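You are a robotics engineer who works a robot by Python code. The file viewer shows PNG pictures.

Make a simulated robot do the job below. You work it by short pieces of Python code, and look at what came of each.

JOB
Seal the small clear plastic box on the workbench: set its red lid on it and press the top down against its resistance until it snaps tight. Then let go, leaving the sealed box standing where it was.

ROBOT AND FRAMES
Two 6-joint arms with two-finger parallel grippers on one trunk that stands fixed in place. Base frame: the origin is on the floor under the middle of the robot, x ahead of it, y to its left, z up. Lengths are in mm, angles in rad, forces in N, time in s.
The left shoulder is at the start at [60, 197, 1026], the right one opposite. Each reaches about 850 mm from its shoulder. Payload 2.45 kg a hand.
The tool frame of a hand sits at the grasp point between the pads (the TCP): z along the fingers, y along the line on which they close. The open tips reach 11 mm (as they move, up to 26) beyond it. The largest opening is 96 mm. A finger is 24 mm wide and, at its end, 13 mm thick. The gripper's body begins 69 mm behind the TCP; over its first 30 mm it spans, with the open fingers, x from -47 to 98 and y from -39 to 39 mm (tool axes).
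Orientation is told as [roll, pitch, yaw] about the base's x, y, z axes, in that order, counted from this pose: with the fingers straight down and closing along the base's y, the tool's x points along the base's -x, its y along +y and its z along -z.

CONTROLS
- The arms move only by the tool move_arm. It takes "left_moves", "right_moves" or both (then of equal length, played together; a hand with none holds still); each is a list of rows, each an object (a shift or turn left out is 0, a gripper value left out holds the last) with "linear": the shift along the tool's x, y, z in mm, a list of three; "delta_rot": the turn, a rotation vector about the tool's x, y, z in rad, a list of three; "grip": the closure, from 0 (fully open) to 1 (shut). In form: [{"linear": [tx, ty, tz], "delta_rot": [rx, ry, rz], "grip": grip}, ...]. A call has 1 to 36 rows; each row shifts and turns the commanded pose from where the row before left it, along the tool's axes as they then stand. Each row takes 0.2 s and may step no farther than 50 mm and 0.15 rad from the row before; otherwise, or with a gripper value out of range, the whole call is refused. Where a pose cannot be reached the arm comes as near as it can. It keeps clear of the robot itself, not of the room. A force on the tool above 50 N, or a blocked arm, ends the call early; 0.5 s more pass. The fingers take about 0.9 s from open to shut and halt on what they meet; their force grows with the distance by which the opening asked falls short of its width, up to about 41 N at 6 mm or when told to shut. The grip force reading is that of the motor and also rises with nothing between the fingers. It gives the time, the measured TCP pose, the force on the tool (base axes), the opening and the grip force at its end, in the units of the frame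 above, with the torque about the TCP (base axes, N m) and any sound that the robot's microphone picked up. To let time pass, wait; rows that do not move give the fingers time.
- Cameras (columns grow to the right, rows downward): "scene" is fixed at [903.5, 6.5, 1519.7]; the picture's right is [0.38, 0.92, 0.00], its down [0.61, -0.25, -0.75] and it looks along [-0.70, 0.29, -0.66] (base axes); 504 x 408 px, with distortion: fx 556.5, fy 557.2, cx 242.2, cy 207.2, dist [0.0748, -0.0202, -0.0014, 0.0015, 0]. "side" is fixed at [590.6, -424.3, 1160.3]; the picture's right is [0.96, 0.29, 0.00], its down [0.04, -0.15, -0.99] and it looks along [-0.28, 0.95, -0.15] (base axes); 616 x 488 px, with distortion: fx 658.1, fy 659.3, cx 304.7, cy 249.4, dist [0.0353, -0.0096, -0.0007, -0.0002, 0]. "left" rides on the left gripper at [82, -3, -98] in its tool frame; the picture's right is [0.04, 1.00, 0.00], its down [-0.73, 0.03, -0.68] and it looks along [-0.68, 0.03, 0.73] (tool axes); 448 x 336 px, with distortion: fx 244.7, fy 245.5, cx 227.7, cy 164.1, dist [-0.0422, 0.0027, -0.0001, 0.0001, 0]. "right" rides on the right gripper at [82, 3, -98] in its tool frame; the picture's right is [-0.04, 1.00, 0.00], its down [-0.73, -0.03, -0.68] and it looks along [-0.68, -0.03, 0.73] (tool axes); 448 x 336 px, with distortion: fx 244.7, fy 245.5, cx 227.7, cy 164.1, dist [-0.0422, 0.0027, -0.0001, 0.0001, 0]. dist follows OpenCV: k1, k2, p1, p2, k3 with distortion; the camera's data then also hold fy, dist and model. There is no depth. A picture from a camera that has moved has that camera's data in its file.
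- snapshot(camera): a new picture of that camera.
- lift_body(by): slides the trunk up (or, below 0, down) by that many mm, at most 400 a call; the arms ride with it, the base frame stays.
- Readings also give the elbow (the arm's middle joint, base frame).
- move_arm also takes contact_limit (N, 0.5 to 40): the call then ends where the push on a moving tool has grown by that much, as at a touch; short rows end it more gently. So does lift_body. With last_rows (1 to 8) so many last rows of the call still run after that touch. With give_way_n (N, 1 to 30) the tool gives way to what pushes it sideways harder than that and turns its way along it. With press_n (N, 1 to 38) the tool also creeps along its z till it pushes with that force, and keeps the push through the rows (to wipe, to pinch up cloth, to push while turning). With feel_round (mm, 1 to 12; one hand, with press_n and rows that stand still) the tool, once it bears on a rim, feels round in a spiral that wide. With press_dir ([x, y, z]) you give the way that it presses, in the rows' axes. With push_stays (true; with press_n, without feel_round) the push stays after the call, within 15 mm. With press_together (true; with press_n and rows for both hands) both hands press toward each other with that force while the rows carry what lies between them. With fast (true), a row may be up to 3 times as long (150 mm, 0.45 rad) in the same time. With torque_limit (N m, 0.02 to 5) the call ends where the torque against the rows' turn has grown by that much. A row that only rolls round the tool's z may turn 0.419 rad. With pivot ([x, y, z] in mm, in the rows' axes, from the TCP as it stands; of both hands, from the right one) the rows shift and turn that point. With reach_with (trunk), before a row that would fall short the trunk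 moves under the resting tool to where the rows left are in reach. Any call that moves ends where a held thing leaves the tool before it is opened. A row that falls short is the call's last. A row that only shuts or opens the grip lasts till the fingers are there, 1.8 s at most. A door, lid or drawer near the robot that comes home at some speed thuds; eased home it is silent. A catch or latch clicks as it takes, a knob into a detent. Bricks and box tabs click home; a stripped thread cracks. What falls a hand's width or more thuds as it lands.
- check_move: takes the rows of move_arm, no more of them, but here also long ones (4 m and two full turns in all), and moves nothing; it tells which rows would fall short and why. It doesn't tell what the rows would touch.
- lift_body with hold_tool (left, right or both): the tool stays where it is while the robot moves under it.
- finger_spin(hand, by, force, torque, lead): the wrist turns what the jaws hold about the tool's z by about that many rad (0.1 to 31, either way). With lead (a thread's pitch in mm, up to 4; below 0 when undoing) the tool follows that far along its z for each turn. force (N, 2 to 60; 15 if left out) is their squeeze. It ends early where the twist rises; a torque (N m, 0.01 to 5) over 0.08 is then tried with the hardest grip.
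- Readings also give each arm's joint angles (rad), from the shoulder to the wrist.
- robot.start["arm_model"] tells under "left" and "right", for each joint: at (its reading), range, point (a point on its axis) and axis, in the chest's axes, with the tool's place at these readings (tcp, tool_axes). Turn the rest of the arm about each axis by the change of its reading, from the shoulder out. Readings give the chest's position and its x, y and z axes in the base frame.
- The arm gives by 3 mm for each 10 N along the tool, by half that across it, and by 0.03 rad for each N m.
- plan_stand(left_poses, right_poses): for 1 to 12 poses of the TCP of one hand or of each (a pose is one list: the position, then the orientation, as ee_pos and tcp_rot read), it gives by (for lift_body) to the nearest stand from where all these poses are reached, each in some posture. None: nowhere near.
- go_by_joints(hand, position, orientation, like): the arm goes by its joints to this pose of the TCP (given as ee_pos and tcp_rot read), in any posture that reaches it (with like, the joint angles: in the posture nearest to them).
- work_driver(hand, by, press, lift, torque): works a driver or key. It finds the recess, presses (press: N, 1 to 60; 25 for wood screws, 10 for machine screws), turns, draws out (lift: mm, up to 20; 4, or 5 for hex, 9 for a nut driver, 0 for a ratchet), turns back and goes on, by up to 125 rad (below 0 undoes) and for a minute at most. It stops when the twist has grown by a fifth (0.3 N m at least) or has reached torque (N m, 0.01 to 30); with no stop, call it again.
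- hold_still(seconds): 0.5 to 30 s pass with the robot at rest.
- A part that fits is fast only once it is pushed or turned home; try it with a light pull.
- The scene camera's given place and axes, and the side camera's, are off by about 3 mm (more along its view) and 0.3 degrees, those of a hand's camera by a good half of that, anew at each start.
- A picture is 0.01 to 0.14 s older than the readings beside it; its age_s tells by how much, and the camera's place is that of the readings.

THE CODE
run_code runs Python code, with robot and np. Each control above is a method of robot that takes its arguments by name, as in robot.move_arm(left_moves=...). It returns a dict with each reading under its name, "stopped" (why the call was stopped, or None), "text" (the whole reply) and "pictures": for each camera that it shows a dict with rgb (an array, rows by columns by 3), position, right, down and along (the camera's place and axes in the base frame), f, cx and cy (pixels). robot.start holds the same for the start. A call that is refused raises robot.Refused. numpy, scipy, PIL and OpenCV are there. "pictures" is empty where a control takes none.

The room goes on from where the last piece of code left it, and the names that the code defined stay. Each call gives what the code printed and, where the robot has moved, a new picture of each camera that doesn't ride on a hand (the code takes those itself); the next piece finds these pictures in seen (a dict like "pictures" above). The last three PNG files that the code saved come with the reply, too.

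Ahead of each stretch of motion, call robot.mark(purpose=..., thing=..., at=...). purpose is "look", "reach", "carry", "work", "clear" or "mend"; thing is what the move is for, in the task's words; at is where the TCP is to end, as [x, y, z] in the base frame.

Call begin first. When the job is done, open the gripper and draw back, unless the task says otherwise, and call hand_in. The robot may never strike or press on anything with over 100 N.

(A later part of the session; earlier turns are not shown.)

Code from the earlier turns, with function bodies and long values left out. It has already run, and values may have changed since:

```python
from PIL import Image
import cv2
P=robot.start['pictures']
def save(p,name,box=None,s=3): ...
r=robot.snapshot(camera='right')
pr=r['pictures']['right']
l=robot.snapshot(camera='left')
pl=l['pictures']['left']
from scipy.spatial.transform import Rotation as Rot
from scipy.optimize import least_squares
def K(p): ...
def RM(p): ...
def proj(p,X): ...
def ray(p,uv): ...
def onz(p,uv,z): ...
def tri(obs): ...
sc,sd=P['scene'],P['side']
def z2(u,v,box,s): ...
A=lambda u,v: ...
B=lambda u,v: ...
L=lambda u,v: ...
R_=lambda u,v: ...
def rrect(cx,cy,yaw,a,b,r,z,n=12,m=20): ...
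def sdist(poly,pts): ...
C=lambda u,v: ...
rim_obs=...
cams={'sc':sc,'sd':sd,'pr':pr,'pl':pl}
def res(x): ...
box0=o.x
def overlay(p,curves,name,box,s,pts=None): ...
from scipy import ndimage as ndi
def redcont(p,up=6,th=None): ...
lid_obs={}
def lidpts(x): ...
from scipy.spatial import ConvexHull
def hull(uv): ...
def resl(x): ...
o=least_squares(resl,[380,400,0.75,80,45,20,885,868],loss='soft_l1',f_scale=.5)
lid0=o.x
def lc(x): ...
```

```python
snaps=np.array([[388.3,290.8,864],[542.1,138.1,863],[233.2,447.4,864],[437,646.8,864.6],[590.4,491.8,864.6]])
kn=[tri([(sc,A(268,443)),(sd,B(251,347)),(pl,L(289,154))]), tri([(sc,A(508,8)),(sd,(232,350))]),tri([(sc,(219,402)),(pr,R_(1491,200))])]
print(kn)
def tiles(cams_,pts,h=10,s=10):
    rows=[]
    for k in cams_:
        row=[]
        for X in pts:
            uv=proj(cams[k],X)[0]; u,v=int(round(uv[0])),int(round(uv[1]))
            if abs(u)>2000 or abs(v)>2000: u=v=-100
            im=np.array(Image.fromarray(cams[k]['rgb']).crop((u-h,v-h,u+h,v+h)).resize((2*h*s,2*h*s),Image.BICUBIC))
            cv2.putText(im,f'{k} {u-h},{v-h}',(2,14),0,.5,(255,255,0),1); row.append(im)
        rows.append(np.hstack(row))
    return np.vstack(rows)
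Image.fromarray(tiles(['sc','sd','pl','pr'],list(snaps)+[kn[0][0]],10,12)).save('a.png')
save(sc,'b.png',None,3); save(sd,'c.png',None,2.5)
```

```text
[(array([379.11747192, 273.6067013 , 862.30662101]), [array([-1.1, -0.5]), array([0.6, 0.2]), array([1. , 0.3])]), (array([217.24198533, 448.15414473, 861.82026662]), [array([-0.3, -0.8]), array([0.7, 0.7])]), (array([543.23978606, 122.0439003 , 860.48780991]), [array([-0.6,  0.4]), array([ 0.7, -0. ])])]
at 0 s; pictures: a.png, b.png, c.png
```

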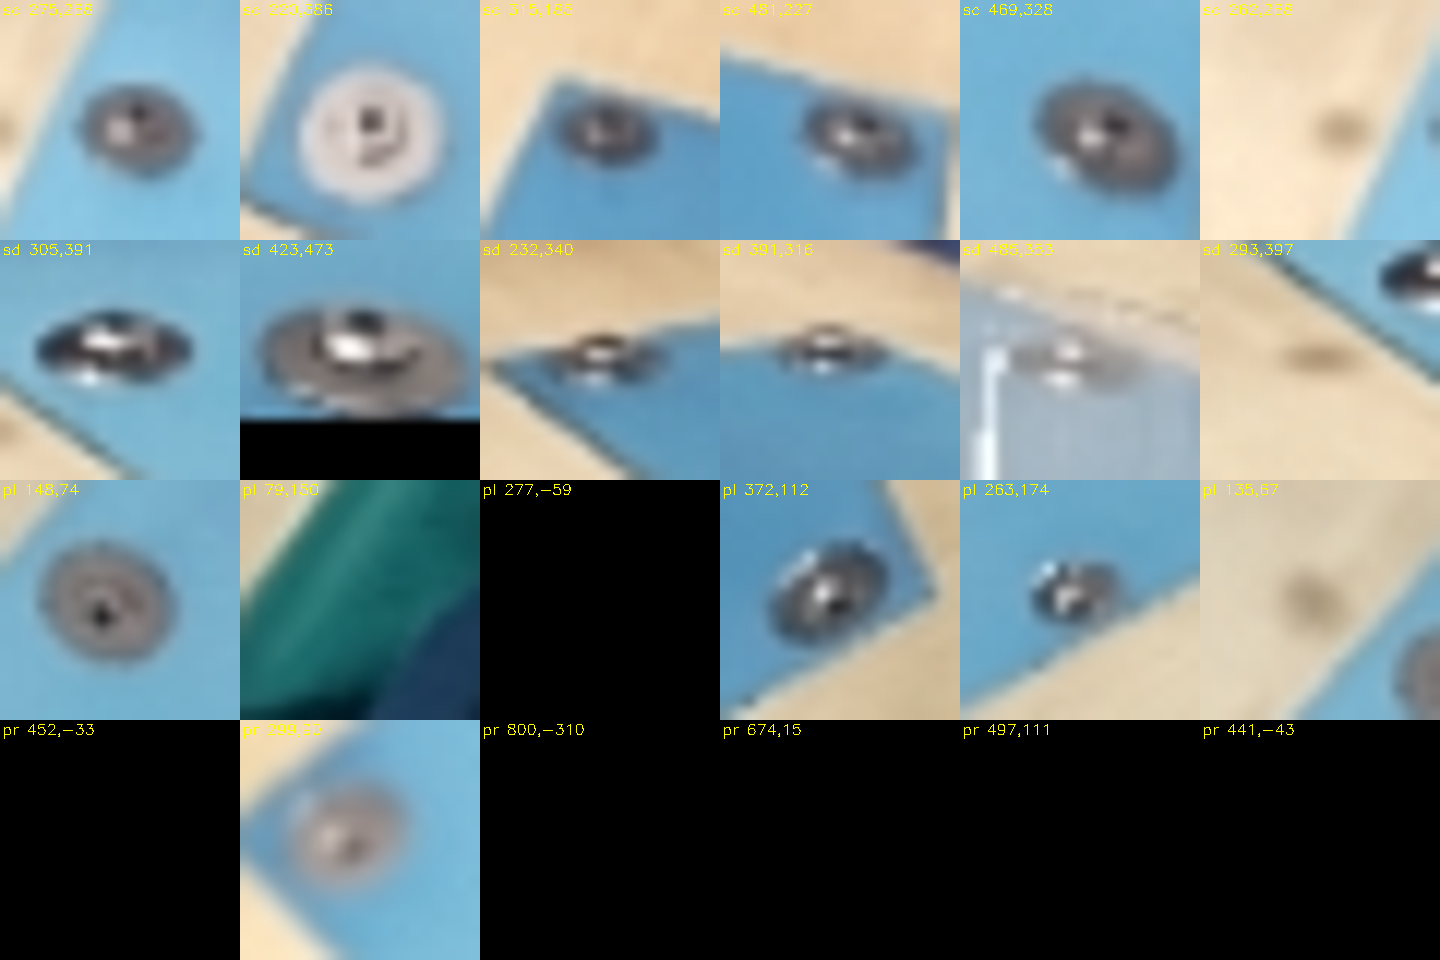

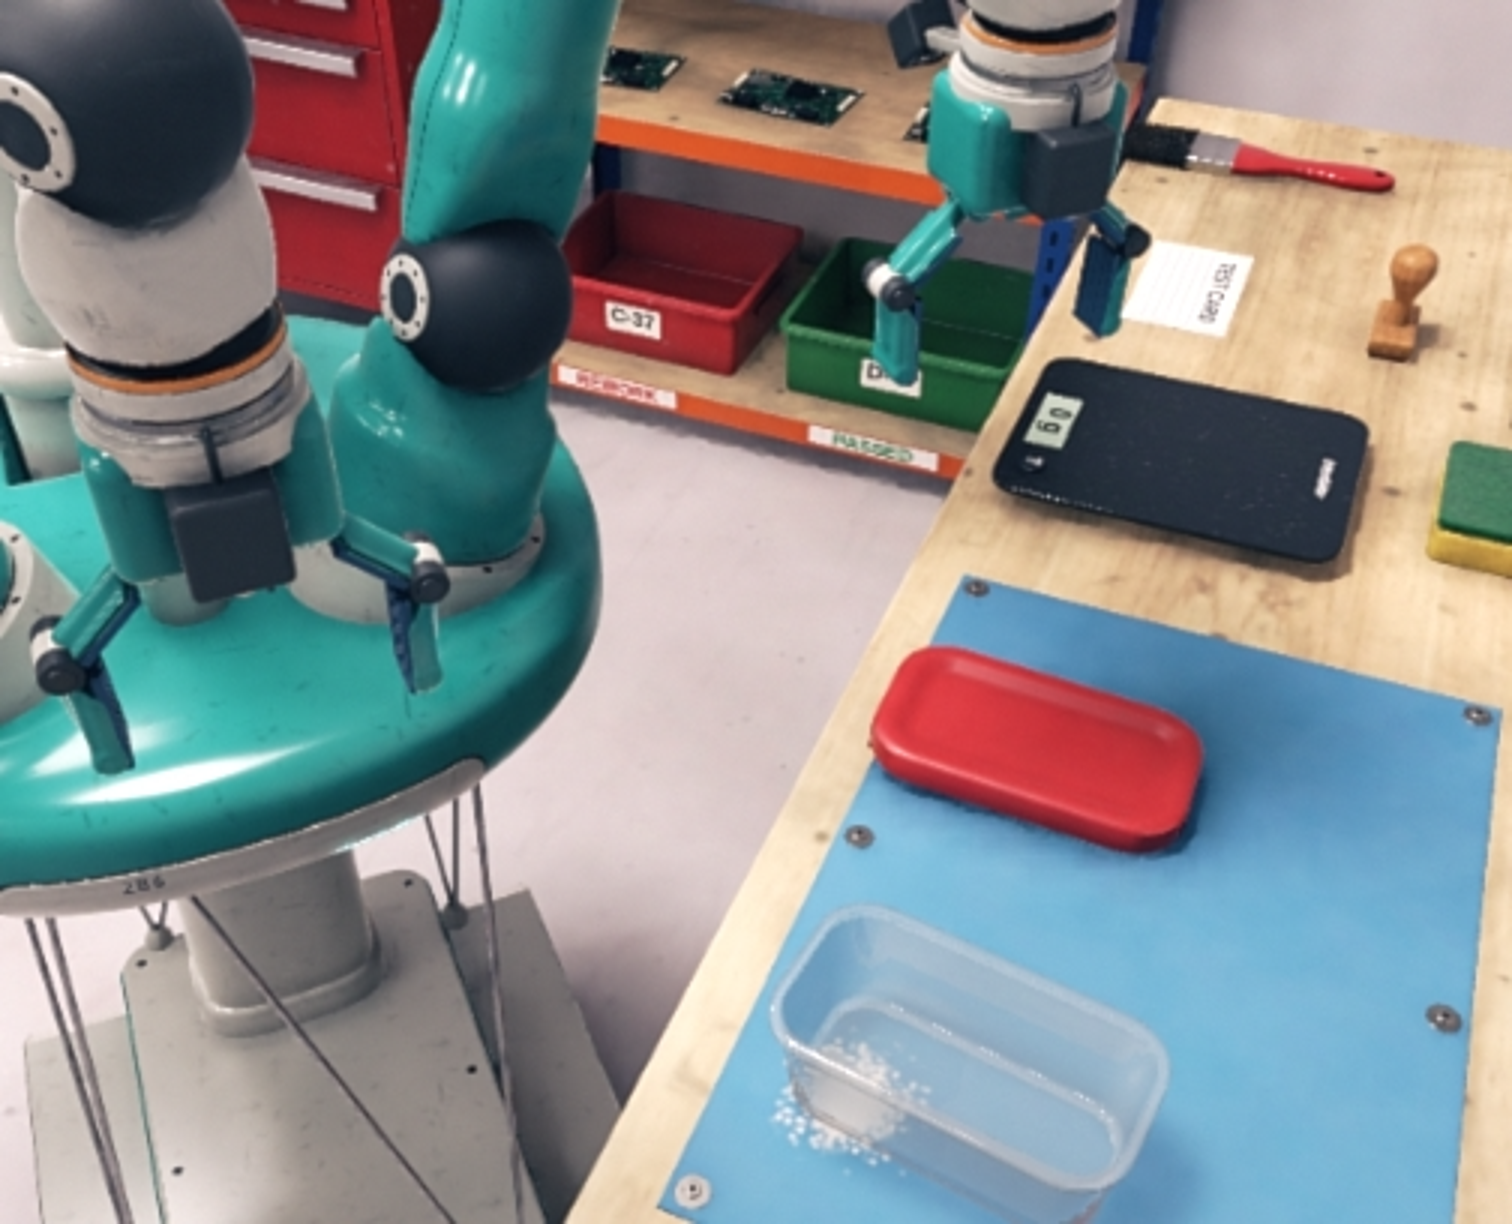

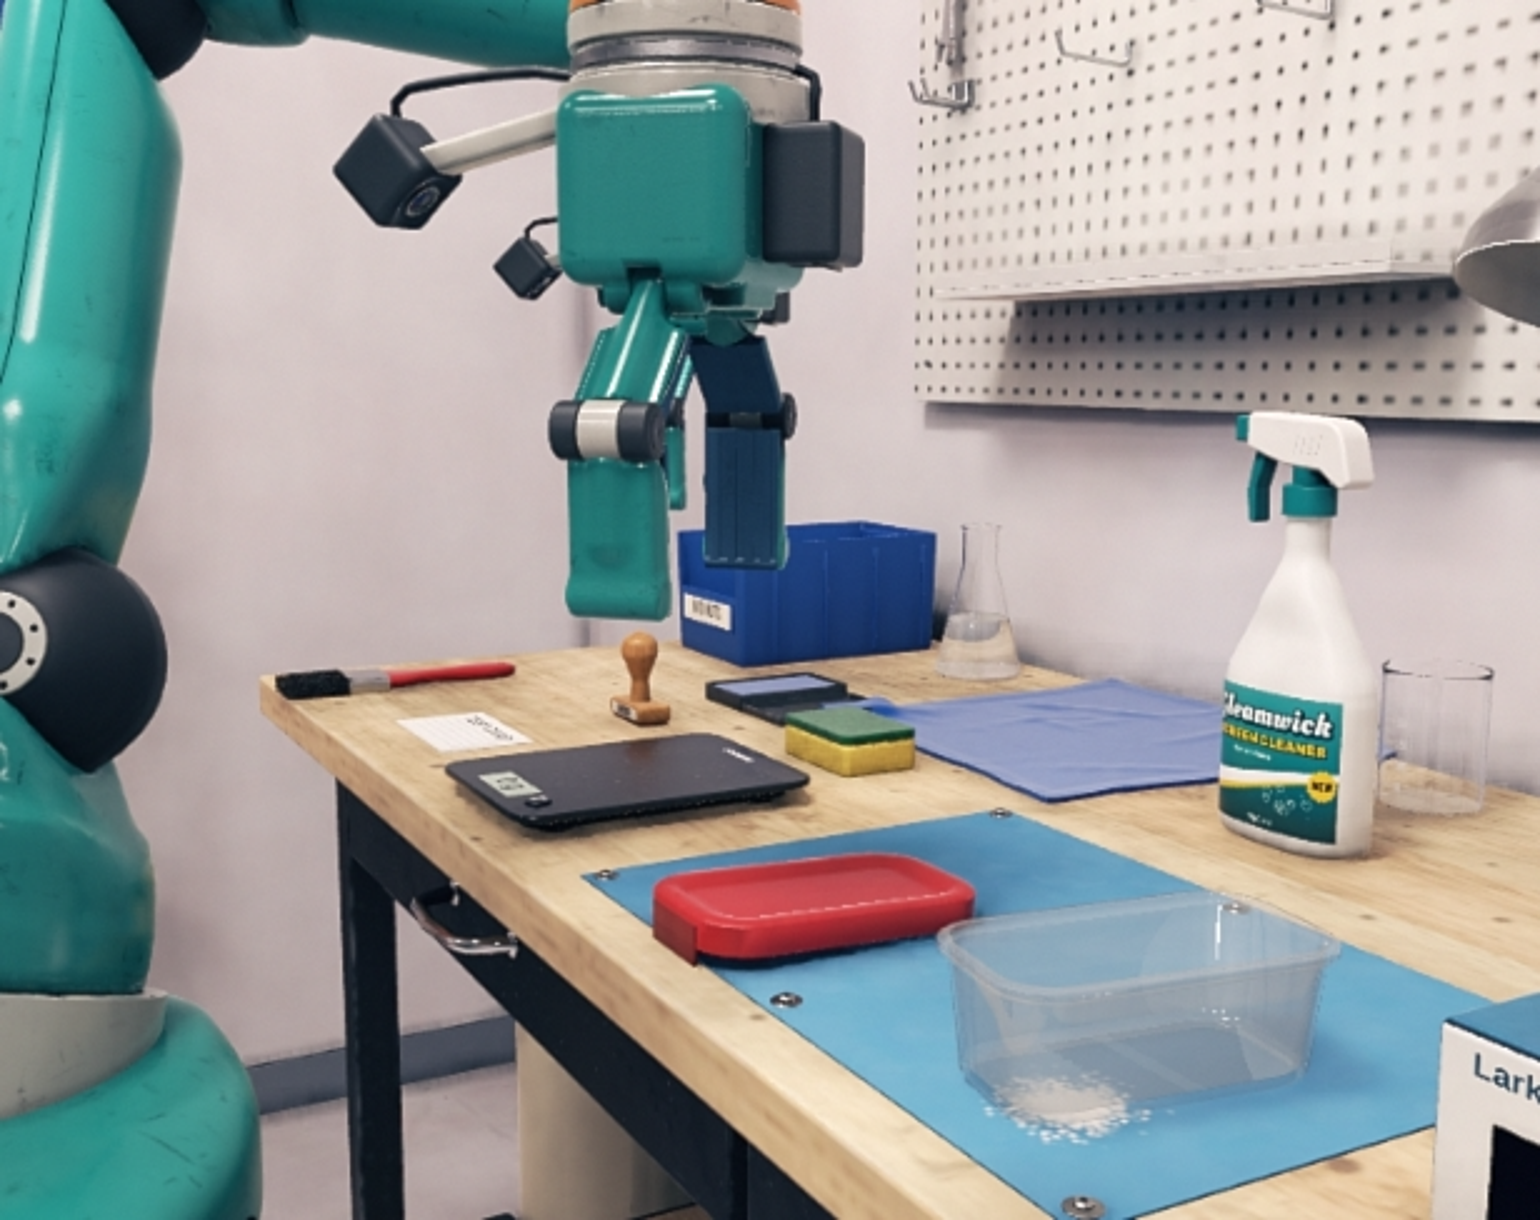

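```python
LM={'sc':{0:(286.0,278.5),1:(230.4,396.8),2:(325.1,195.5),3:(492.2,238.0),4:(480.8,339.0),5:(273.4,278.4)},
'sd':{0:(314.0,399.8),1:(432.9,482.6),2:(242.1,349.8),3:(400.0,325.1),4:(494.2,363.1),5:(302.5,406.4)},
'pl':{0:(156.5,83.8),3:(380.5,121.1),4:(272.3,183.0),5:(144.0,76.8)},'pr':{1:(307.5,99.3)}}
def corr(p,d):
    q=dict(p); M=RM(p); q['position']=p['position']+d[:3]@M
    M2=Rot.from_rotvec(d[3:6]).as_matrix().T@M; q['right'],q['down'],q['along']=M2; return q
def edge_refine(p,uv,nrm,w=3.5,minc=40):
    im=p['rgb'].astype(float); out=[]; t=np.arange(-w,w+.01,.1); H,W=im.shape[:2]
    for q,n in zip(uv,nrm):
        s=q+t[:,None]*n
        if s.min()<1 or s[:,0].max()>W-2 or s[:,1].max()>H-2: continue
        c=np.stack([ndi.map_coordinates(im[...,i],[s[:,1],s[:,0]],order=1) for i in range(3)],1)
        a=c[:8].mean(0); b=c[-8:].mean(0); d=b-a
        if np.linalg.norm(d)<minc: continue
        f=(c-a)@d/(d@d); i=np.where((f[:-1]<.5)&(f[1:]>=.5))[0]
        if len(i)!=1: continue
        out.append(np.r_[s[i[0]]+.05*n,a,b])
    return np.array(out).reshape(-1,8)
def resample(poly,step):
    p=np.vstack([poly,poly[:1]]); L_=np.r_[0,np.cumsum(np.linalg.norm(np.diff(p,axis=0),axis=1))]
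    s=np.arange(0,L_[-1],step); f=lambda s:np.c_[np.interp(s%L_[-1],L_,p[:,0]),np.interp(s%L_[-1],L_,p[:,1])]
    q=f(s); tg=f(s+1)-f(s-1); tg/=np.linalg.norm(tg,axis=1)[:,None]
    area=np.sum(p[:-1,0]*p[1:,1]-p[:-1,1]*p[1:,0]); return q,np.c_[tg[:,1],-tg[:,0]]*np.sign(area)
# mat edges
c0=onz(sc,[A(508,8),(219,402),(500,236.5)],862); mc=[c0[0],c0[1],c0[1]+c0[2]-c0[0],c0[2]]; print(np.array(mc))
mat_obs={}
for k,p in cams.items():
    L_=[]
    for e in range(4):
        X=mc[e]+(mc[(e+1)%4]-mc[e])*np.linspace(.05,.95,25)[:,None]; cen=np.mean(mc,0)
        dirn=(mc[(e+1)%4]-mc[e]); uv=proj(p,X); tg=proj(p,X+dirn*.01)-uv; tg/=np.linalg.norm(tg,axis=1)[:,None]; n=np.c_[tg[:,1],-tg[:,0]]
        n*=np.sign(((proj(p,X+(X-cen)*.01)-uv)*n).sum(1))[:,None]
        E=edge_refine(p,uv,n,5)
        if len(E):
            ok=(E[:,4]-E[:,2]>50)&(E[:,5]-E[:,7]>15)&(E[:,6]>140)&(E[:,3]>100); L_+= [(e,*q) for q in E[ok,:2]]
    mat_obs[k]=np.array(L_); print(k,len(L_))
def lid3(x,pts):
    cx,cy,cz,yaw,pit,rol=x[:6]
    return Rot.from_euler('xyz',[rol,pit,yaw]).apply(pts)+[cx,cy,cz]
def lidloc(a,b,r,h,e=4):
    return np.vstack([rrect(0,0,0,a,b,r,-h,m=3)]+[rrect(0,0,0,a-e*(1-np.cos(t)),b-e*(1-np.cos(t)),r-e*(1-np.cos(t)),-e+e*np.sin(t),m=3) for t in np.linspace(0,np.pi/2,5)])
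lidE={}
for k in ['sc','sd','pl']:
    q,n=resample(hull(lid_obs[k]),2.5); E=edge_refine(cams[k],q,n,3)
    if k=='sd': E=E[~((E[:,0]<283)&(E[:,1]>358))&~((E[:,0]>370)&(E[:,1]>364))]
    if k=='sc': E=E[~((E[:,0]<296)&(E[:,1]>235)&(E[:,1]<253))]
    if k=='pl': E=E[~((E[:,0]<207)&(E[:,1]<50))]
    lidE[k]=E[:,:2]; print(k,len(E))
sig={'sc':[3,3,5]+[.0052]*3,'sd':[3,3,5]+[.0052]*3,'pl':[1.7]*3+[.003]*3,'pr':[1.7]*3+[.003]*3}
keys=list(cams)
def unpack(x):
    cc={k:corr(cams[k],x[6*i:6*i+6]*sig[k]) for i,k in enumerate(keys)}; y=x[24:]
    return cc,y[0],y[1:13].reshape(6,2),y[13:18],y[18:25],y[25:35]
def rimpts(b): return np.vstack([rrect(*b[:6],b[6]-1,m=3),rrect(*b[:6],b[6]-3,m=3),rrect(b[0],b[1],b[2],b[3]-1,b[4]-1,b[5]-1,b[6],m=3)])
def matc(m,z):
    c,s=np.cos(m[2]),np.sin(m[2]); return [np.array([m[0]+c*a*m[3]-s*b*m[4],m[1]+s*a*m[3]+c*b*m[4],z]) for a,b in [(-1,1),(-1,-1),(1,-1),(1,1)]]
def matres(p,obs,M):
    if len(obs)==0: return np.zeros(0)
    d=ray(p,obs[:,1:]); N=np.array([np.cross(M[e]-p['position'],M[(e+1)%4]-p['position']) for e in range(4)]); N/=np.linalg.norm(N,axis=1)[:,None]
    return (d*N[obs[:,0].astype(int)]).sum(1)*p['f']
def resb(x,parts=False):
    cc,z,lm,m,b,l=unpack(x); r={'prior':x[:24]}
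    r['lm']=np.concatenate([(proj(cc[k],[*lm[i],z+(1 if i<5 else -1)])[0]-uv)/.3 for k in LM for i,uv in LM[k].items()])
    M=matc(m,z); r['mat']=np.concatenate([matres(cc[k],mat_obs[k],M) for k in keys])/.8
    r['rim']=np.concatenate([sdist(hull(proj(cc[k],rimpts(b))),np.array(v)) for k,v in rim_obs.items()])/.6
    X=lid3(l,lidloc(*l[6:])); r['lid']=np.concatenate([sdist(hull(proj(cc[k],X)),v) for k,v in lidE.items()])/.8
    return r if parts else np.concatenate(list(r.values()))
x0=np.r_[np.zeros(24),862,np.vstack([snaps[:,:2],kn[0][0][:2]]).ravel(),*np.mean(mc,0)[:2],.785,153,230,box0,372,400,885,.78,0,0,83,46,26,16]
o=least_squares(resb,x0,loss='soft_l1',x_scale='jac',max_nfev=30); xb=o.x
cc,zm,lm,m,bx,ld=unpack(xb); np.set_printoptions(suppress=True,precision=3,linewidth=150)
sdv=np.sqrt(np.diag(np.linalg.inv(o.jac.T@o.jac)))
print(xb[:24].reshape(4,6)); print('z',zm,sdv[24],'mat',m); print('box',bx,sdv[42:49]); print('lid',ld,sdv[49:]); print({k:v.std().round(2) for k,v in resb(xb,True).items()})
def lcs(l): return [lid3(l,rrect(0,0,0,*l[6:9],-4)),lid3(l,rrect(0,0,0,*l[6:9],-l[9]))]
overlay(cc['sc'],[rrect(*bx)]+lcs(ld),'a.png',(240,200,420,408),5)
overlay(cc['sd'],[rrect(*bx)]+lcs(ld),'b.png',(250,330,550,470),5)
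overlay(cc['pl'],[rrect(*bx)]+lcs(ld),'c.png',(100,0,310,230),5);
```

```text
[[219.56625198 447.44257794 862.        ]
 [543.84745797 122.75597424 862.        ]
 [763.11635974 339.41250335 862.        ]
 [438.83515375 664.09910705 862.        ]]
sc 54
sd 58
pr 18
pl 57
sc 107
sd 93
pl 121
[[-1.088  0.164  0.428 -0.109  0.1   -0.176]
 [ 0.515 -0.264  0.284 -0.698 -0.03  -0.058]
 [-0.324  0.467 -0.546 -0.632 -0.024  0.08 ]
 [ 0.564 -0.429  0.531 -0.806  0.057 -0.321]]
z 862.107778041358 2.1058238531448787 mat [490.114 390.253   0.786 154.624 229.719]
box [551.725 257.258   0.64   79.874  44.539  24.342 922.622] [1.677 1.622 0.005 0.51  0.341 1.033 1.92 ]
lid [374.256 401.509 884.199   0.788   0.051  -0.007  84.449  48.256  29.77   18.567] [1.516 1.94  2.06  0.004 0.003 0.009 0.492 0.311 0.745 0.924]
{'prior': np.float64(0.44), 'lm': np.float64(0.54), 'mat': np.float64(0.33), 'rim': np.float64(0.67), 'lid': np.float64(0.64)}
at 0 s; pictures: a.png, b.png, c.png
```

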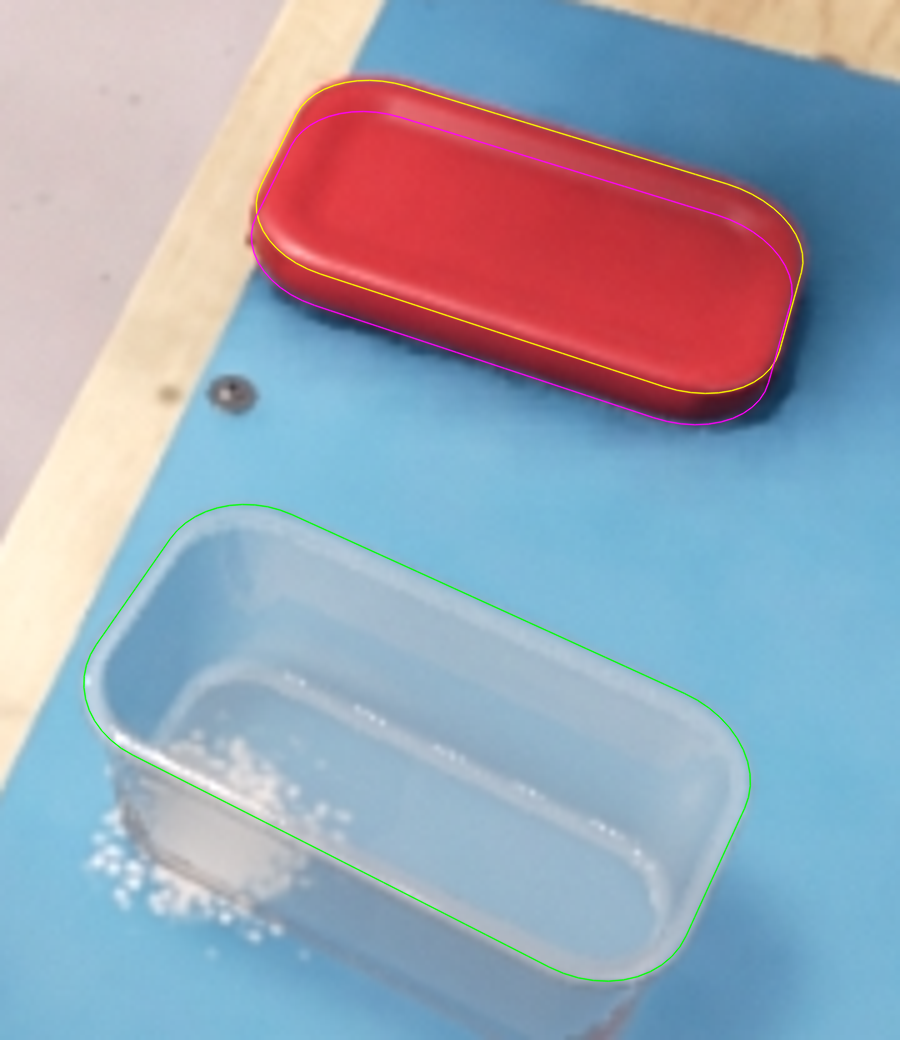

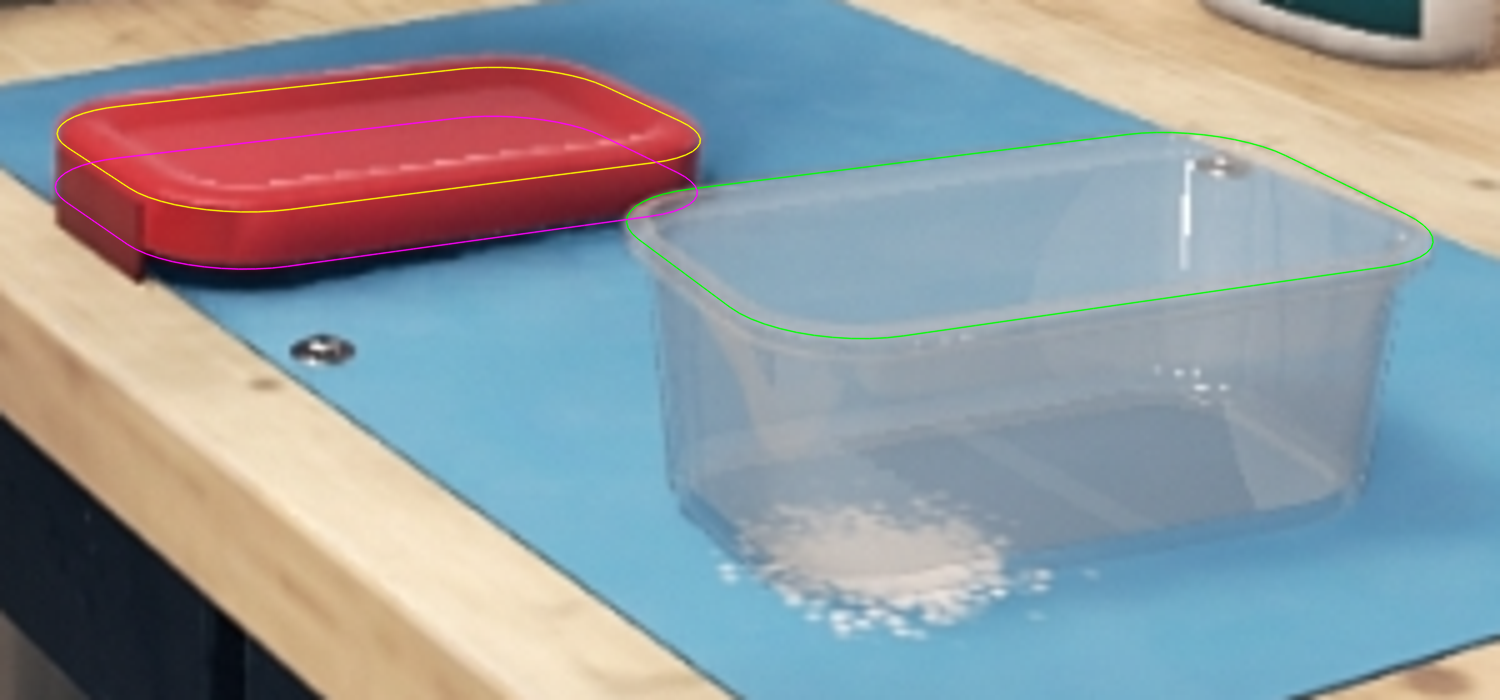

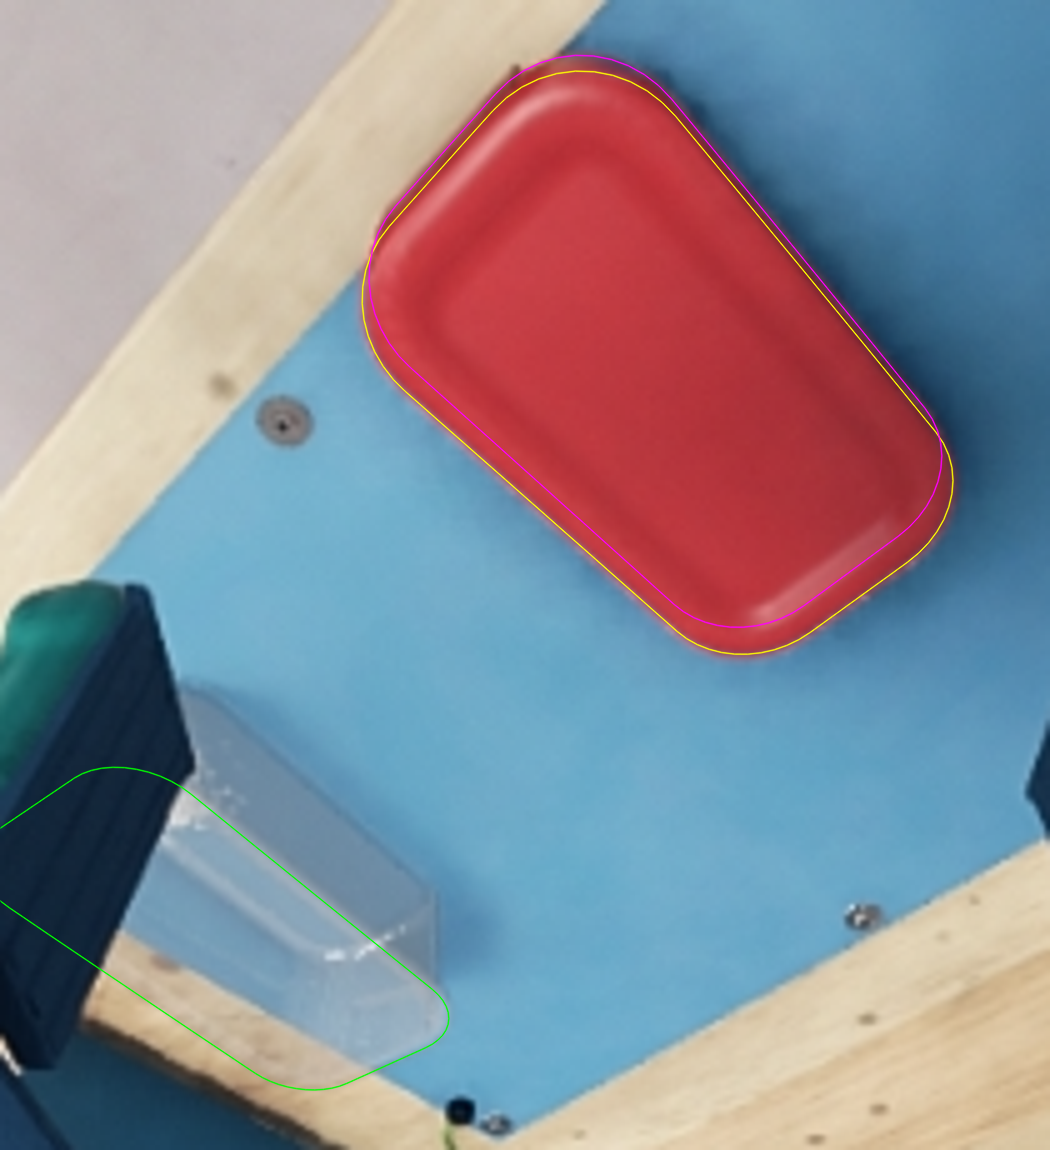

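```python
def profile(p,l,side,zloc,xs=np.linspace(-45,45,60),ys=np.arange(40,55,.5)):
    im=p['rgb'].astype(float); out=[]
    for y in ys:
        uv=proj(p,lid3(l,np.c_[xs,np.full(len(xs),side*y),np.full(len(xs),zloc)]))
        out.append([ndi.map_coordinates(im[...,i],[uv[:,1],uv[:,0]],order=3).mean() for i in range(3)])
    return ys,np.array(out)
for side,z in [(-1,-4),(1,-4),(1,-17)]:
    ys,o_=profile(cc['pl'],ld,side,z); print(side,z)
    for y,c in list(zip(ys,o_))[4:28]: print(y,c.round(0),round(c@[.299,.587,.114]))
# rectified views
def rect(p,l,z,s=5,W=110,H=70):
    gx,gy=np.meshgrid(np.arange(-W,W,1/s),np.arange(H,-H,-1/s)); uv=proj(p,lid3(l,np.c_[gx.ravel(),gy.ravel(),np.full(gx.size,z)])).astype(np.float32)
    return cv2.remap(p['rgb'],uv[:,0].reshape(gx.shape),uv[:,1].reshape(gx.shape),cv2.INTER_CUBIC)
Image.fromarray(rect(cc['pl'],ld,-4)).save('a.png'); Image.fromarray(rect(cc['sc'],[bx[0],bx[1],bx[6],bx[2],0,0],0)).save('b.png')
save(sd,'c.png',(210,140,330,260),8)
```

```text
-1 -4
42.0 [199.  61.  68.] 103
42.5 [199.  61.  67.] 103
43.0 [199.  61.  67.] 103
43.5 [200.  60.  67.] 103
44.0 [199.  60.  66.] 102
44.5 [199.  60.  66.] 102
45.0 [197.  59.  66.] 101
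45.5 [194.  59.  67.] 100
46.0 [189.  59.  68.] 99
46.5 [183.  60.  70.] 98
47.0 [176.  65.  77.] 99
47.5 [171.  74.  89.] 105
48.0 [168.  89. 106.] 114
48.5 [164. 105. 125.] 125
49.0 [158. 120. 142.] 134
49.5 [147. 129. 155.] 138
50.0 [133. 134. 162.] 137
50.5 [119. 136. 166.] 135
51.0 [109. 138. 169.] 133
51.5 [102. 140. 173.] 133
52.0 [ 98. 143. 176.] 133
52.5 [ 95. 145. 178.] 134
53.0 [ 94. 147. 180.] 135
53.5 [ 94. 148. 181.] 135
1 -4
42.0 [173.  52.  59.] 89
42.5 [172.  51.  58.] 88
43.0 [172.  51.  58.] 88
43.5 [171.  50.  57.] 87
44.0 [170.  50.  57.] 86
44.5 [169.  49.  56.] 86
45.0 [168.  48.  56.] 85
45.5 [166.  48.  56.] 84
46.0 [163.  48.  56.] 83
46.5 [158.  47.  55.] 81
47.0 [151.  44.  53.] 77
47.5 [141.  42.  51.] 72
48.0 [129.  39.  50.] 67
48.5 [117.  40.  51.] 64
49.0 [107.  44.  57.] 65
49.5 [98. 51. 66.] 66
50.0 [86. 56. 74.] 67
50.5 [71. 58. 79.] 64
51.0 [57. 58. 82.] 61
51.5 [45. 60. 85.] 58
52.0 [38. 62. 89.] 58
52.5 [34. 65. 93.] 59
53.0 [33. 67. 96.] 60
53.5 [33. 70. 99.] 62
1 -17
42.0 [173.  51.  57.] 88
42.5 [172.  50.  57.] 87
43.0 [171.  49.  57.] 86
43.5 [170.  49.  56.] 86
44.0 [168.  49.  56.] 85
44.5 [164.  48.  56.] 84
45.0 [159.  47.  55.] 81
45.5 [150.  44.  53.] 77
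46.0 [139.  41.  50.] 72
46.5 [128.  39.  49.] 67
47.0 [116.  40.  52.] 64
47.5 [107.  45.  58.] 65
48.0 [97. 51. 67.] 67
48.5 [86. 56. 75.] 67
49.0 [72. 58. 80.] 65
49.5 [58. 59. 83.] 62
50.0 [46. 61. 86.] 59
50.5 [39. 63. 90.] 59
51.0 [35. 66. 94.] 60
51.5 [34. 68. 97.] 61
52.0 [ 34.  71. 100.] 63
52.5 [ 35.  73. 103.] 65
53.0 [ 37.  76. 106.] 68
53.5 [ 39.  79. 109.] 70
at 0 s; pictures: a.png, b.png, c.png
```

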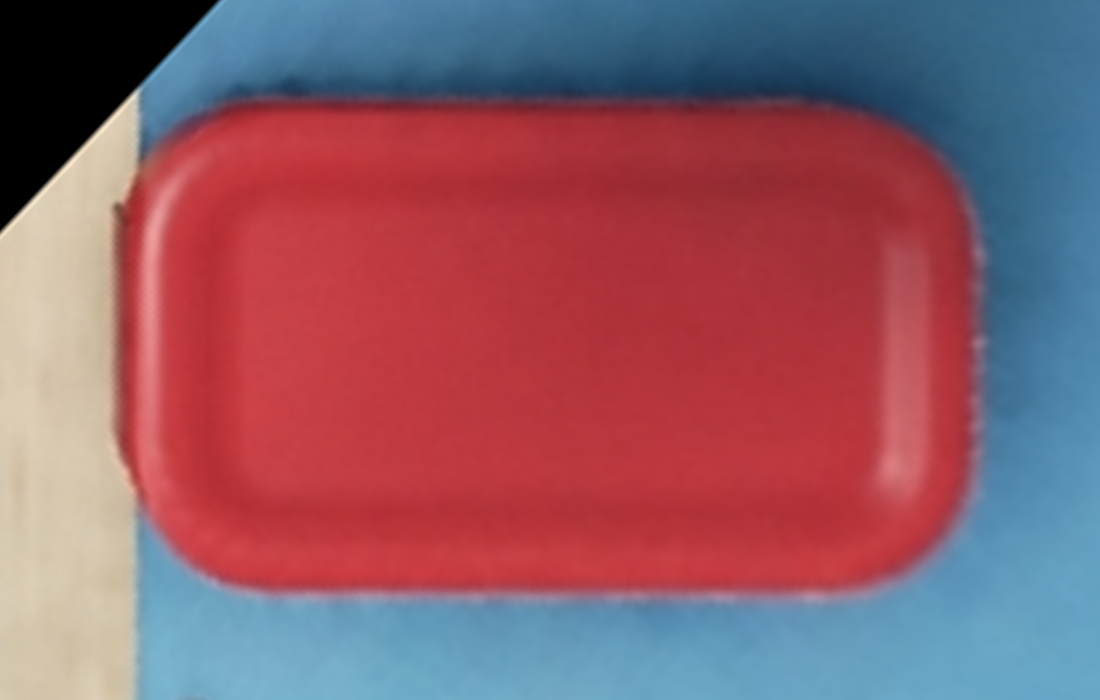

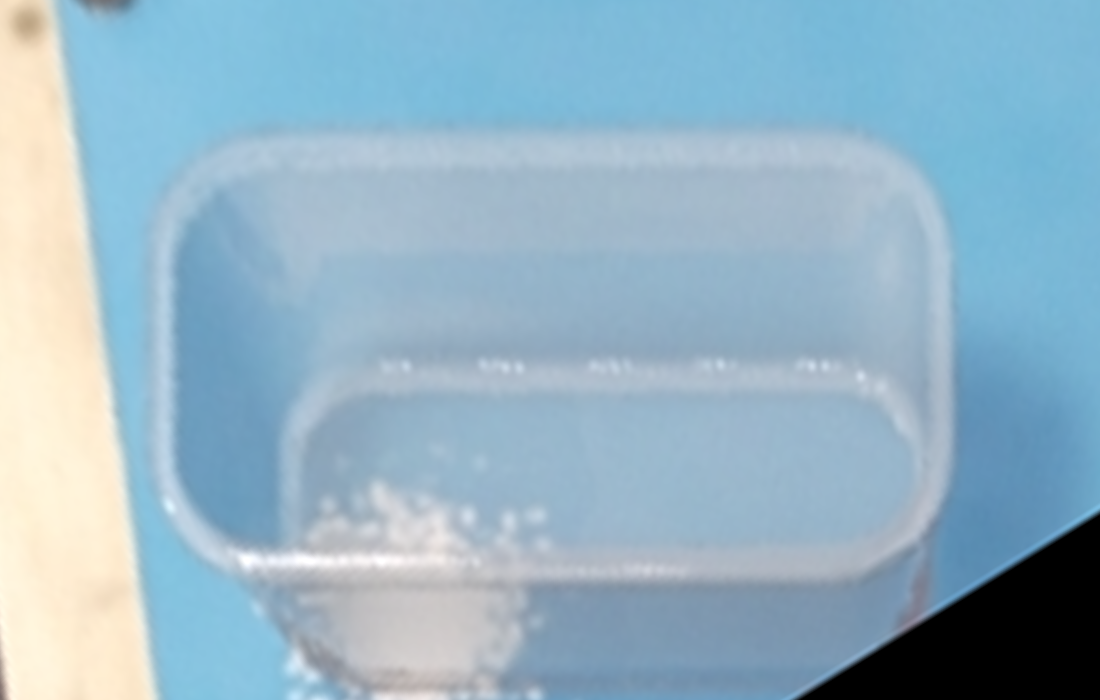

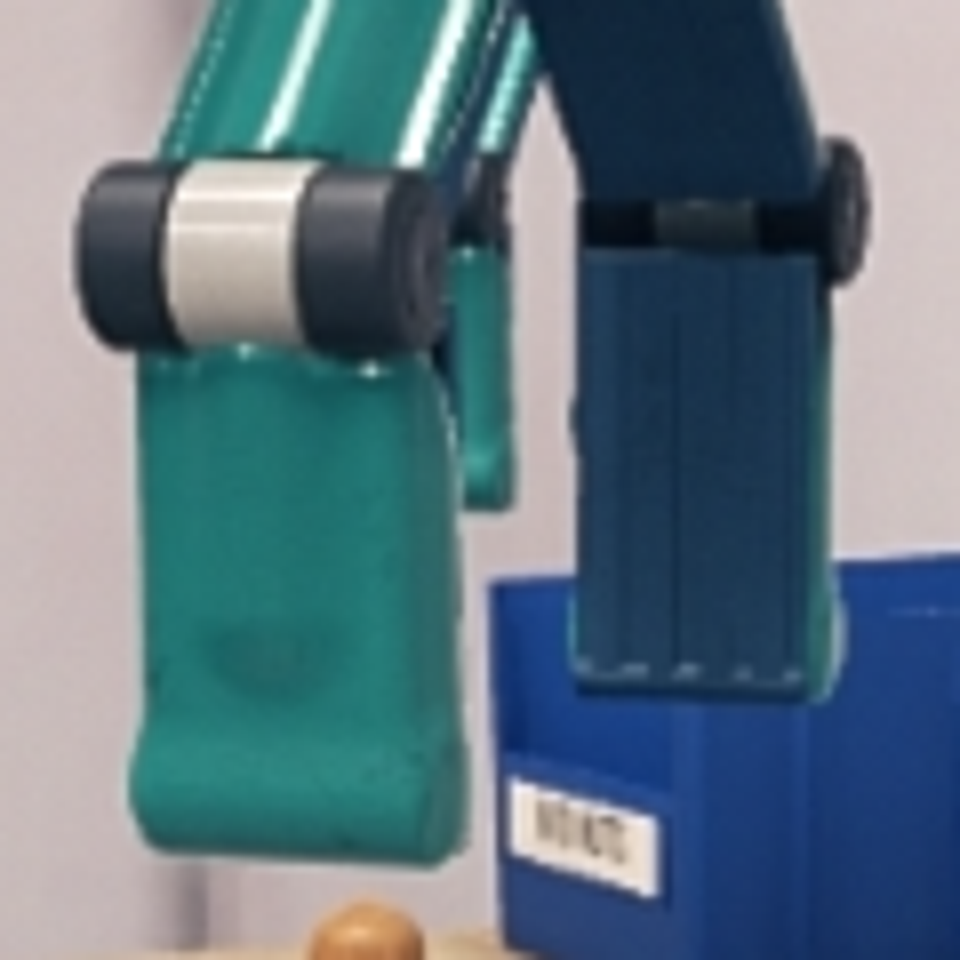

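```python
R0=np.diag([-1.,1,-1])
def Rt(rpy): return Rot.from_euler('xyz',rpy).as_matrix()@R0
st=robot.start
def pose(s=None,h='left'):
    s=s or st; return np.array(s[h+'_ee_pos'],float),Rt(s[h+'_tcp_rot'])
def rows_from(poses,p0,Ra,grips=None):
    rows=[]
    for i,(p,Rb) in enumerate(poses):
        r={'linear':[float(v) for v in Ra.T@(p-p0)],'delta_rot':[float(v) for v in Rot.from_matrix(Ra.T@Rb).as_rotvec()]}
        if grips is not None and grips[i] is not None: r['grip']=float(grips[i])
        rows.append(r); p0,Ra=p,Rb
    return rows
from math import comb
def bez(ctrl,t):
    n=len(ctrl)-1; return sum(comb(n,i)*t**i*(1-t)**(n-i)*np.array(c,float) for i,c in enumerate(ctrl))
def path(ctrl,Rb,n,start=None,grips=None,rot_end=1.,rot_start=0.):
    p0,Ra=start or pose(); rv=Rot.from_matrix(Ra.T@Rb).as_rotvec(); ps=[]
    for i in range(1,n+1):
        u=i/n; t=u*u*(3-2*u); w=np.clip((u-rot_start)/(rot_end-rot_start),0,1); w=w*w*(3-2*w)
        ps.append((bez([p0]+list(ctrl),t),Ra@Rot.from_rotvec(rv*w).as_matrix()))
    return rows_from(ps,p0,Ra,grips)
def show(s):
    print('\n'.join(l for l in s['text'].split('\n') if not l.startswith(('right_','chest','trunk'))))
pre=lid3(ld,[[-74,0,32]])[0]; g=lid3(ld,[[-74,0,-9]])[0]
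bxp=[bx[0],bx[1],bx[6],bx[2],0,0]
pl_=lid3(bxp,[[-74,0,0]])[0]
print(pre,g,pl_)
print(robot.plan_stand(left_poses=[[*pre,0,.051,.788],[*g,0,.051,.788],[*pl_,0,0,.64],[*(pl_+[0,0,50]),0,0,.64],[bx[0],bx[1],985,0,0,.64],[bx[0]+50,bx[1]+37,950,0,0,.64]])['text'])
rows=path([pre+[0,0,60],pre],Rt([0,.051,.788]),11)
print(robot.check_move(left_moves=rows+[{'linear':[0,0,41]}])['text'])
```

```text
[323.126 350.417 919.912] [321.863 348.739 878.966] [492.358 213.082 922.622]
by: 0.0
every row is in reach
at 0 s; pictures: scene, side
```

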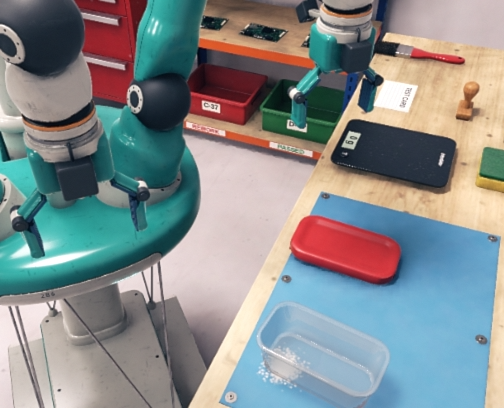

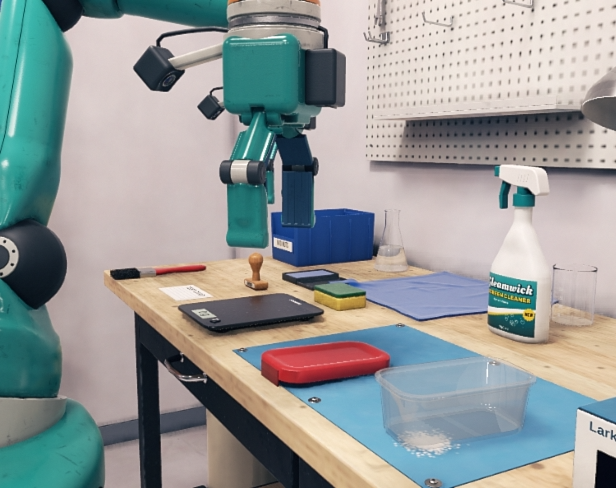

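```python
robot.mark(purpose='reach',thing='red lid',at=[float(v) for v in pre])
st=robot.move_arm(left_moves=rows); show(st); cmd=(pre.copy(),Rt([0,.051,.788]))
print(st['pictures'].keys())
p1=robot.snapshot(camera='left')['pictures']['left']; st1=st
save(p1,'a.png',None,3)
```

```text
time: 2.7
left_ee_pos: [323.7, 350.9, 918.9]
left_tcp_rot: [0.002, 0.054, 0.79]
left_contact_force: [-0.1, -0.1, -0.8]
left_torque: [0.01, -0.01, 0.01]
left_gripper_width: 95.9
left_grasp_force: 0.0
left_joint angles: [0.391, 0.073, 0.0, 2.241, -0.435, 0.791, 0.709]
left_elbow: [114.1, 332.3, 1327.1]
left joints allow a turn about the tool's z of: [3.665, -2.269]
dict_keys([])
at 3 s; pictures: scene, side, a.png
```

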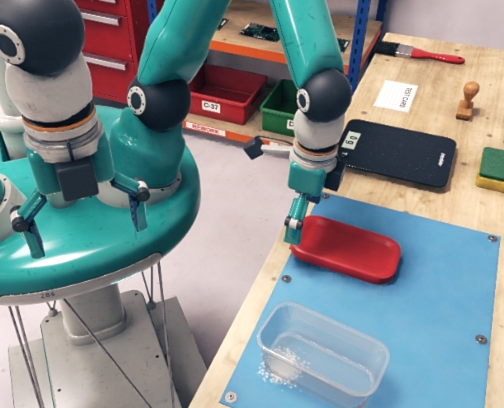

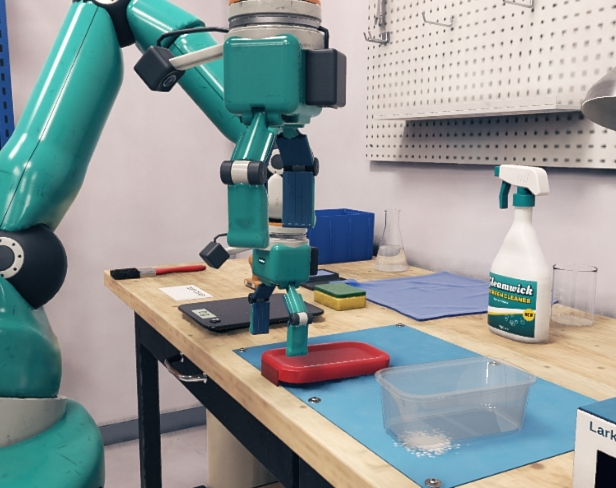

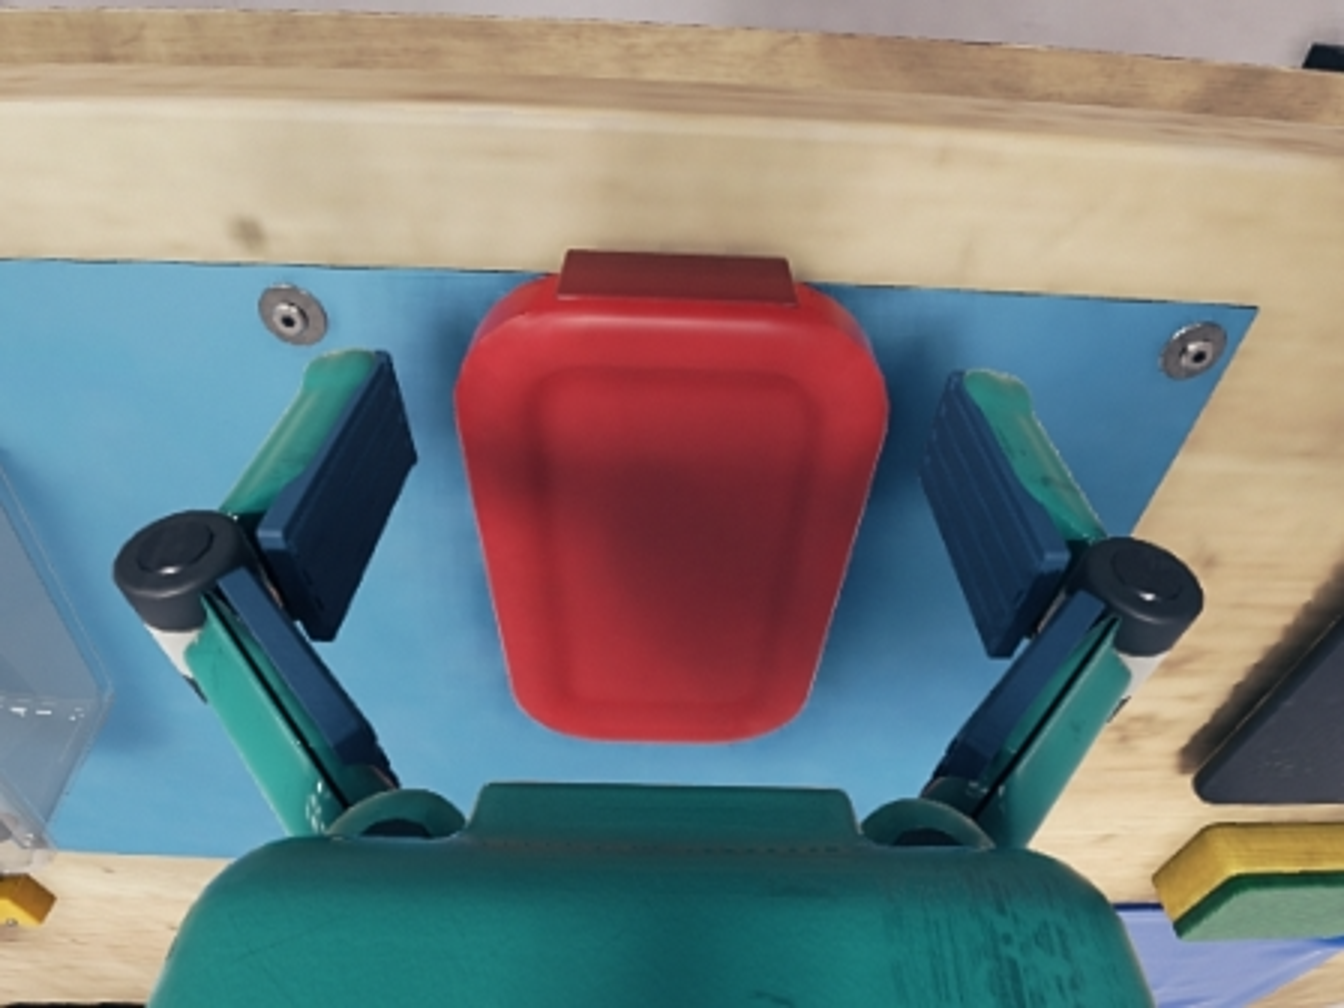

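```python
sc1,sd1=seen['scene'],seen['side']
T3=lambda u,v:z2(u,v,(0,0),3)
def lin(p):
    q=dict(p); q['rgb']=255*(p['rgb']/255.)**2.2; return q
cams['p1']=p1; own={'sc':0,'sd':1,'pr':2,'pl':3,'p1':3}; sig['p1']=sig['pl']
print(keys)
LM['p1']={0:T3(293,314),2:T3(1193,350),5:T3(246,231)}
def mat_edges(p,M):
    L_=[]
    for e in range(4):
        X=M[e]+(M[(e+1)%4]-M[e])*np.linspace(.04,.96,30)[:,None]; cen=np.mean(M,0); dirn=(M[(e+1)%4]-M[e])
        X=X[(X-p['position'])@p['along']>50]
        if not len(X): continue
        uv=proj(p,X); tg=proj(p,X+dirn*.01)-uv; tg/=np.linalg.norm(tg,axis=1)[:,None]; n=np.c_[tg[:,1],-tg[:,0]]
        n*=np.sign(((proj(p,X+(X-cen)*.01)-uv)*n).sum(1))[:,None]
        E=edge_refine(p,uv,n,5)
        if len(E):
            ok=(E[:,4]-E[:,2]>50)&(E[:,5]-E[:,7]>15)&(E[:,6]>140)&(E[:,3]>100); L_+= [(e,*q) for q in E[ok,:2]]
    return np.array(L_)
mat_obs['p1']=mat_edges(corr(p1,xb[18:24]*sig['pl']),matc(m,zm)); print(len(mat_obs['p1']))
def redpts(p,seed,th=.15):
    big=redcont(p); mm=big>th; lab,n=ndi.label(mm); mm=lab==lab[seed[1]*6,seed[0]*6]
    c=max(cv2.findContours(mm.astype(np.uint8),cv2.RETR_EXTERNAL,cv2.CHAIN_APPROX_NONE)[0],key=len)[:,0,:]
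    return ((c+.5)/6-.5)[::15]
lid_obs['p1']=redpts(p1,(220,140))
for k in ['sc','sd','pl','p1']:
    q,n=resample(hull(lid_obs[k]),2.5); E=edge_refine(lin(cams[k]),q,n,3,20)
    if k=='sd': E=E[~((E[:,0]<283)&(E[:,1]>358))&~((E[:,0]>370)&(E[:,1]>364))]
    if k=='sc': E=E[~((E[:,0]<296)&(E[:,1]>235)&(E[:,1]<253))]
    if k=='pl': E=E[~((E[:,0]<207)&(E[:,1]<50))]
    if k=='p1': E=E[~((E[:,0]>180)&(E[:,0]<270)&(E[:,1]<100))]
    lidE[k]=E[:,:2]; print(k,len(E))
def unpack(x):
    cc={k:corr(cams[k],x[6*i:6*i+6]*sig[k]) for k,i in own.items()}; y=x[24:]
    return cc,y[0],y[1:13].reshape(6,2),y[13:18],y[18:25],y[25:36]
keys=list(own)
o=least_squares(resb,np.r_[xb[:59],4],loss='soft_l1',x_scale='jac',max_nfev=25); xb=o.x
cc,zm,lm,m,bx,ld=unpack(xb); sdv=np.sqrt(np.diag(np.linalg.inv(o.jac.T@o.jac)))
print(xb[:24].reshape(4,6)); print('z',zm,sdv[24],'mat',m); print('box',bx,sdv[42:49]); print('lid',ld,sdv[49:]); print({k:v.std().round(2) for k,v in resb(xb,True).items()})
tp,tR=pose(); print('tcp in lid frame',Rot.from_euler('xyz',ld[[5,4,3]]).inv().apply(tp-ld[:3]))
pads=[tp+np.array([[x,s*47.95,z] for x,z in [(-11,11),(11,11),(11,-28),(-11,-28)]])@tR.T for s in (-1,1)]
overlay(cc['p1'],lcs(ld)+pads,'a.png',(70,70,380,260),5)
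im=rect(cc['p1'],ld,-4,s=6); Image.fromarray(im).save('b.png')
a=overlay(corr(sd1,xb[6:12]*sig['sd']),lcs(ld)+pads,None,(235,290,335,390),8); b=overlay(corr(sc1,xb[:6]*sig['sc']),lcs(ld)+pads,None,(265,170,365,270),8)
Image.fromarray(np.hstack([a,b])).save('c.png')
```

```text
['sc', 'sd', 'pr', 'pl']
25
sc 107
sd 93
pl 121
p1 166
[[-0.484  0.286 -0.267 -0.416  0.14  -0.027]
 [ 1.067 -0.012  0.165 -0.75   0.287 -0.237]
 [-0.018  1.239  0.158 -0.977 -0.214  0.172]
 [ 1.256  0.486  1.761 -1.157 -0.103  0.024]]
z 861.0579874676972 1.657795612396994 mat [493.506 391.46    0.784 155.05  230.044]
box [554.69  258.46    0.64   80.187  44.689  24.53  921.543] [0.765 0.711 0.005 0.38  0.282 1.021 1.654]
lid [377.429 402.247 881.961   0.783   0.053   0.005  84.29   48.003  29.874  16.949   0.398] [0.583 0.48  1.72  0.003 0.003 0.005 0.292 0.184 0.58  0.644 0.958]
{'prior': np.float64(0.68), 'lm': np.float64(0.56), 'mat': np.float64(0.33), 'rim': np.float64(0.66), 'lid': np.float64(0.67)}
tcp in lid frame [-76.143   1.671  32.975]
at 3 s; pictures: a.png, b.png, c.png
```

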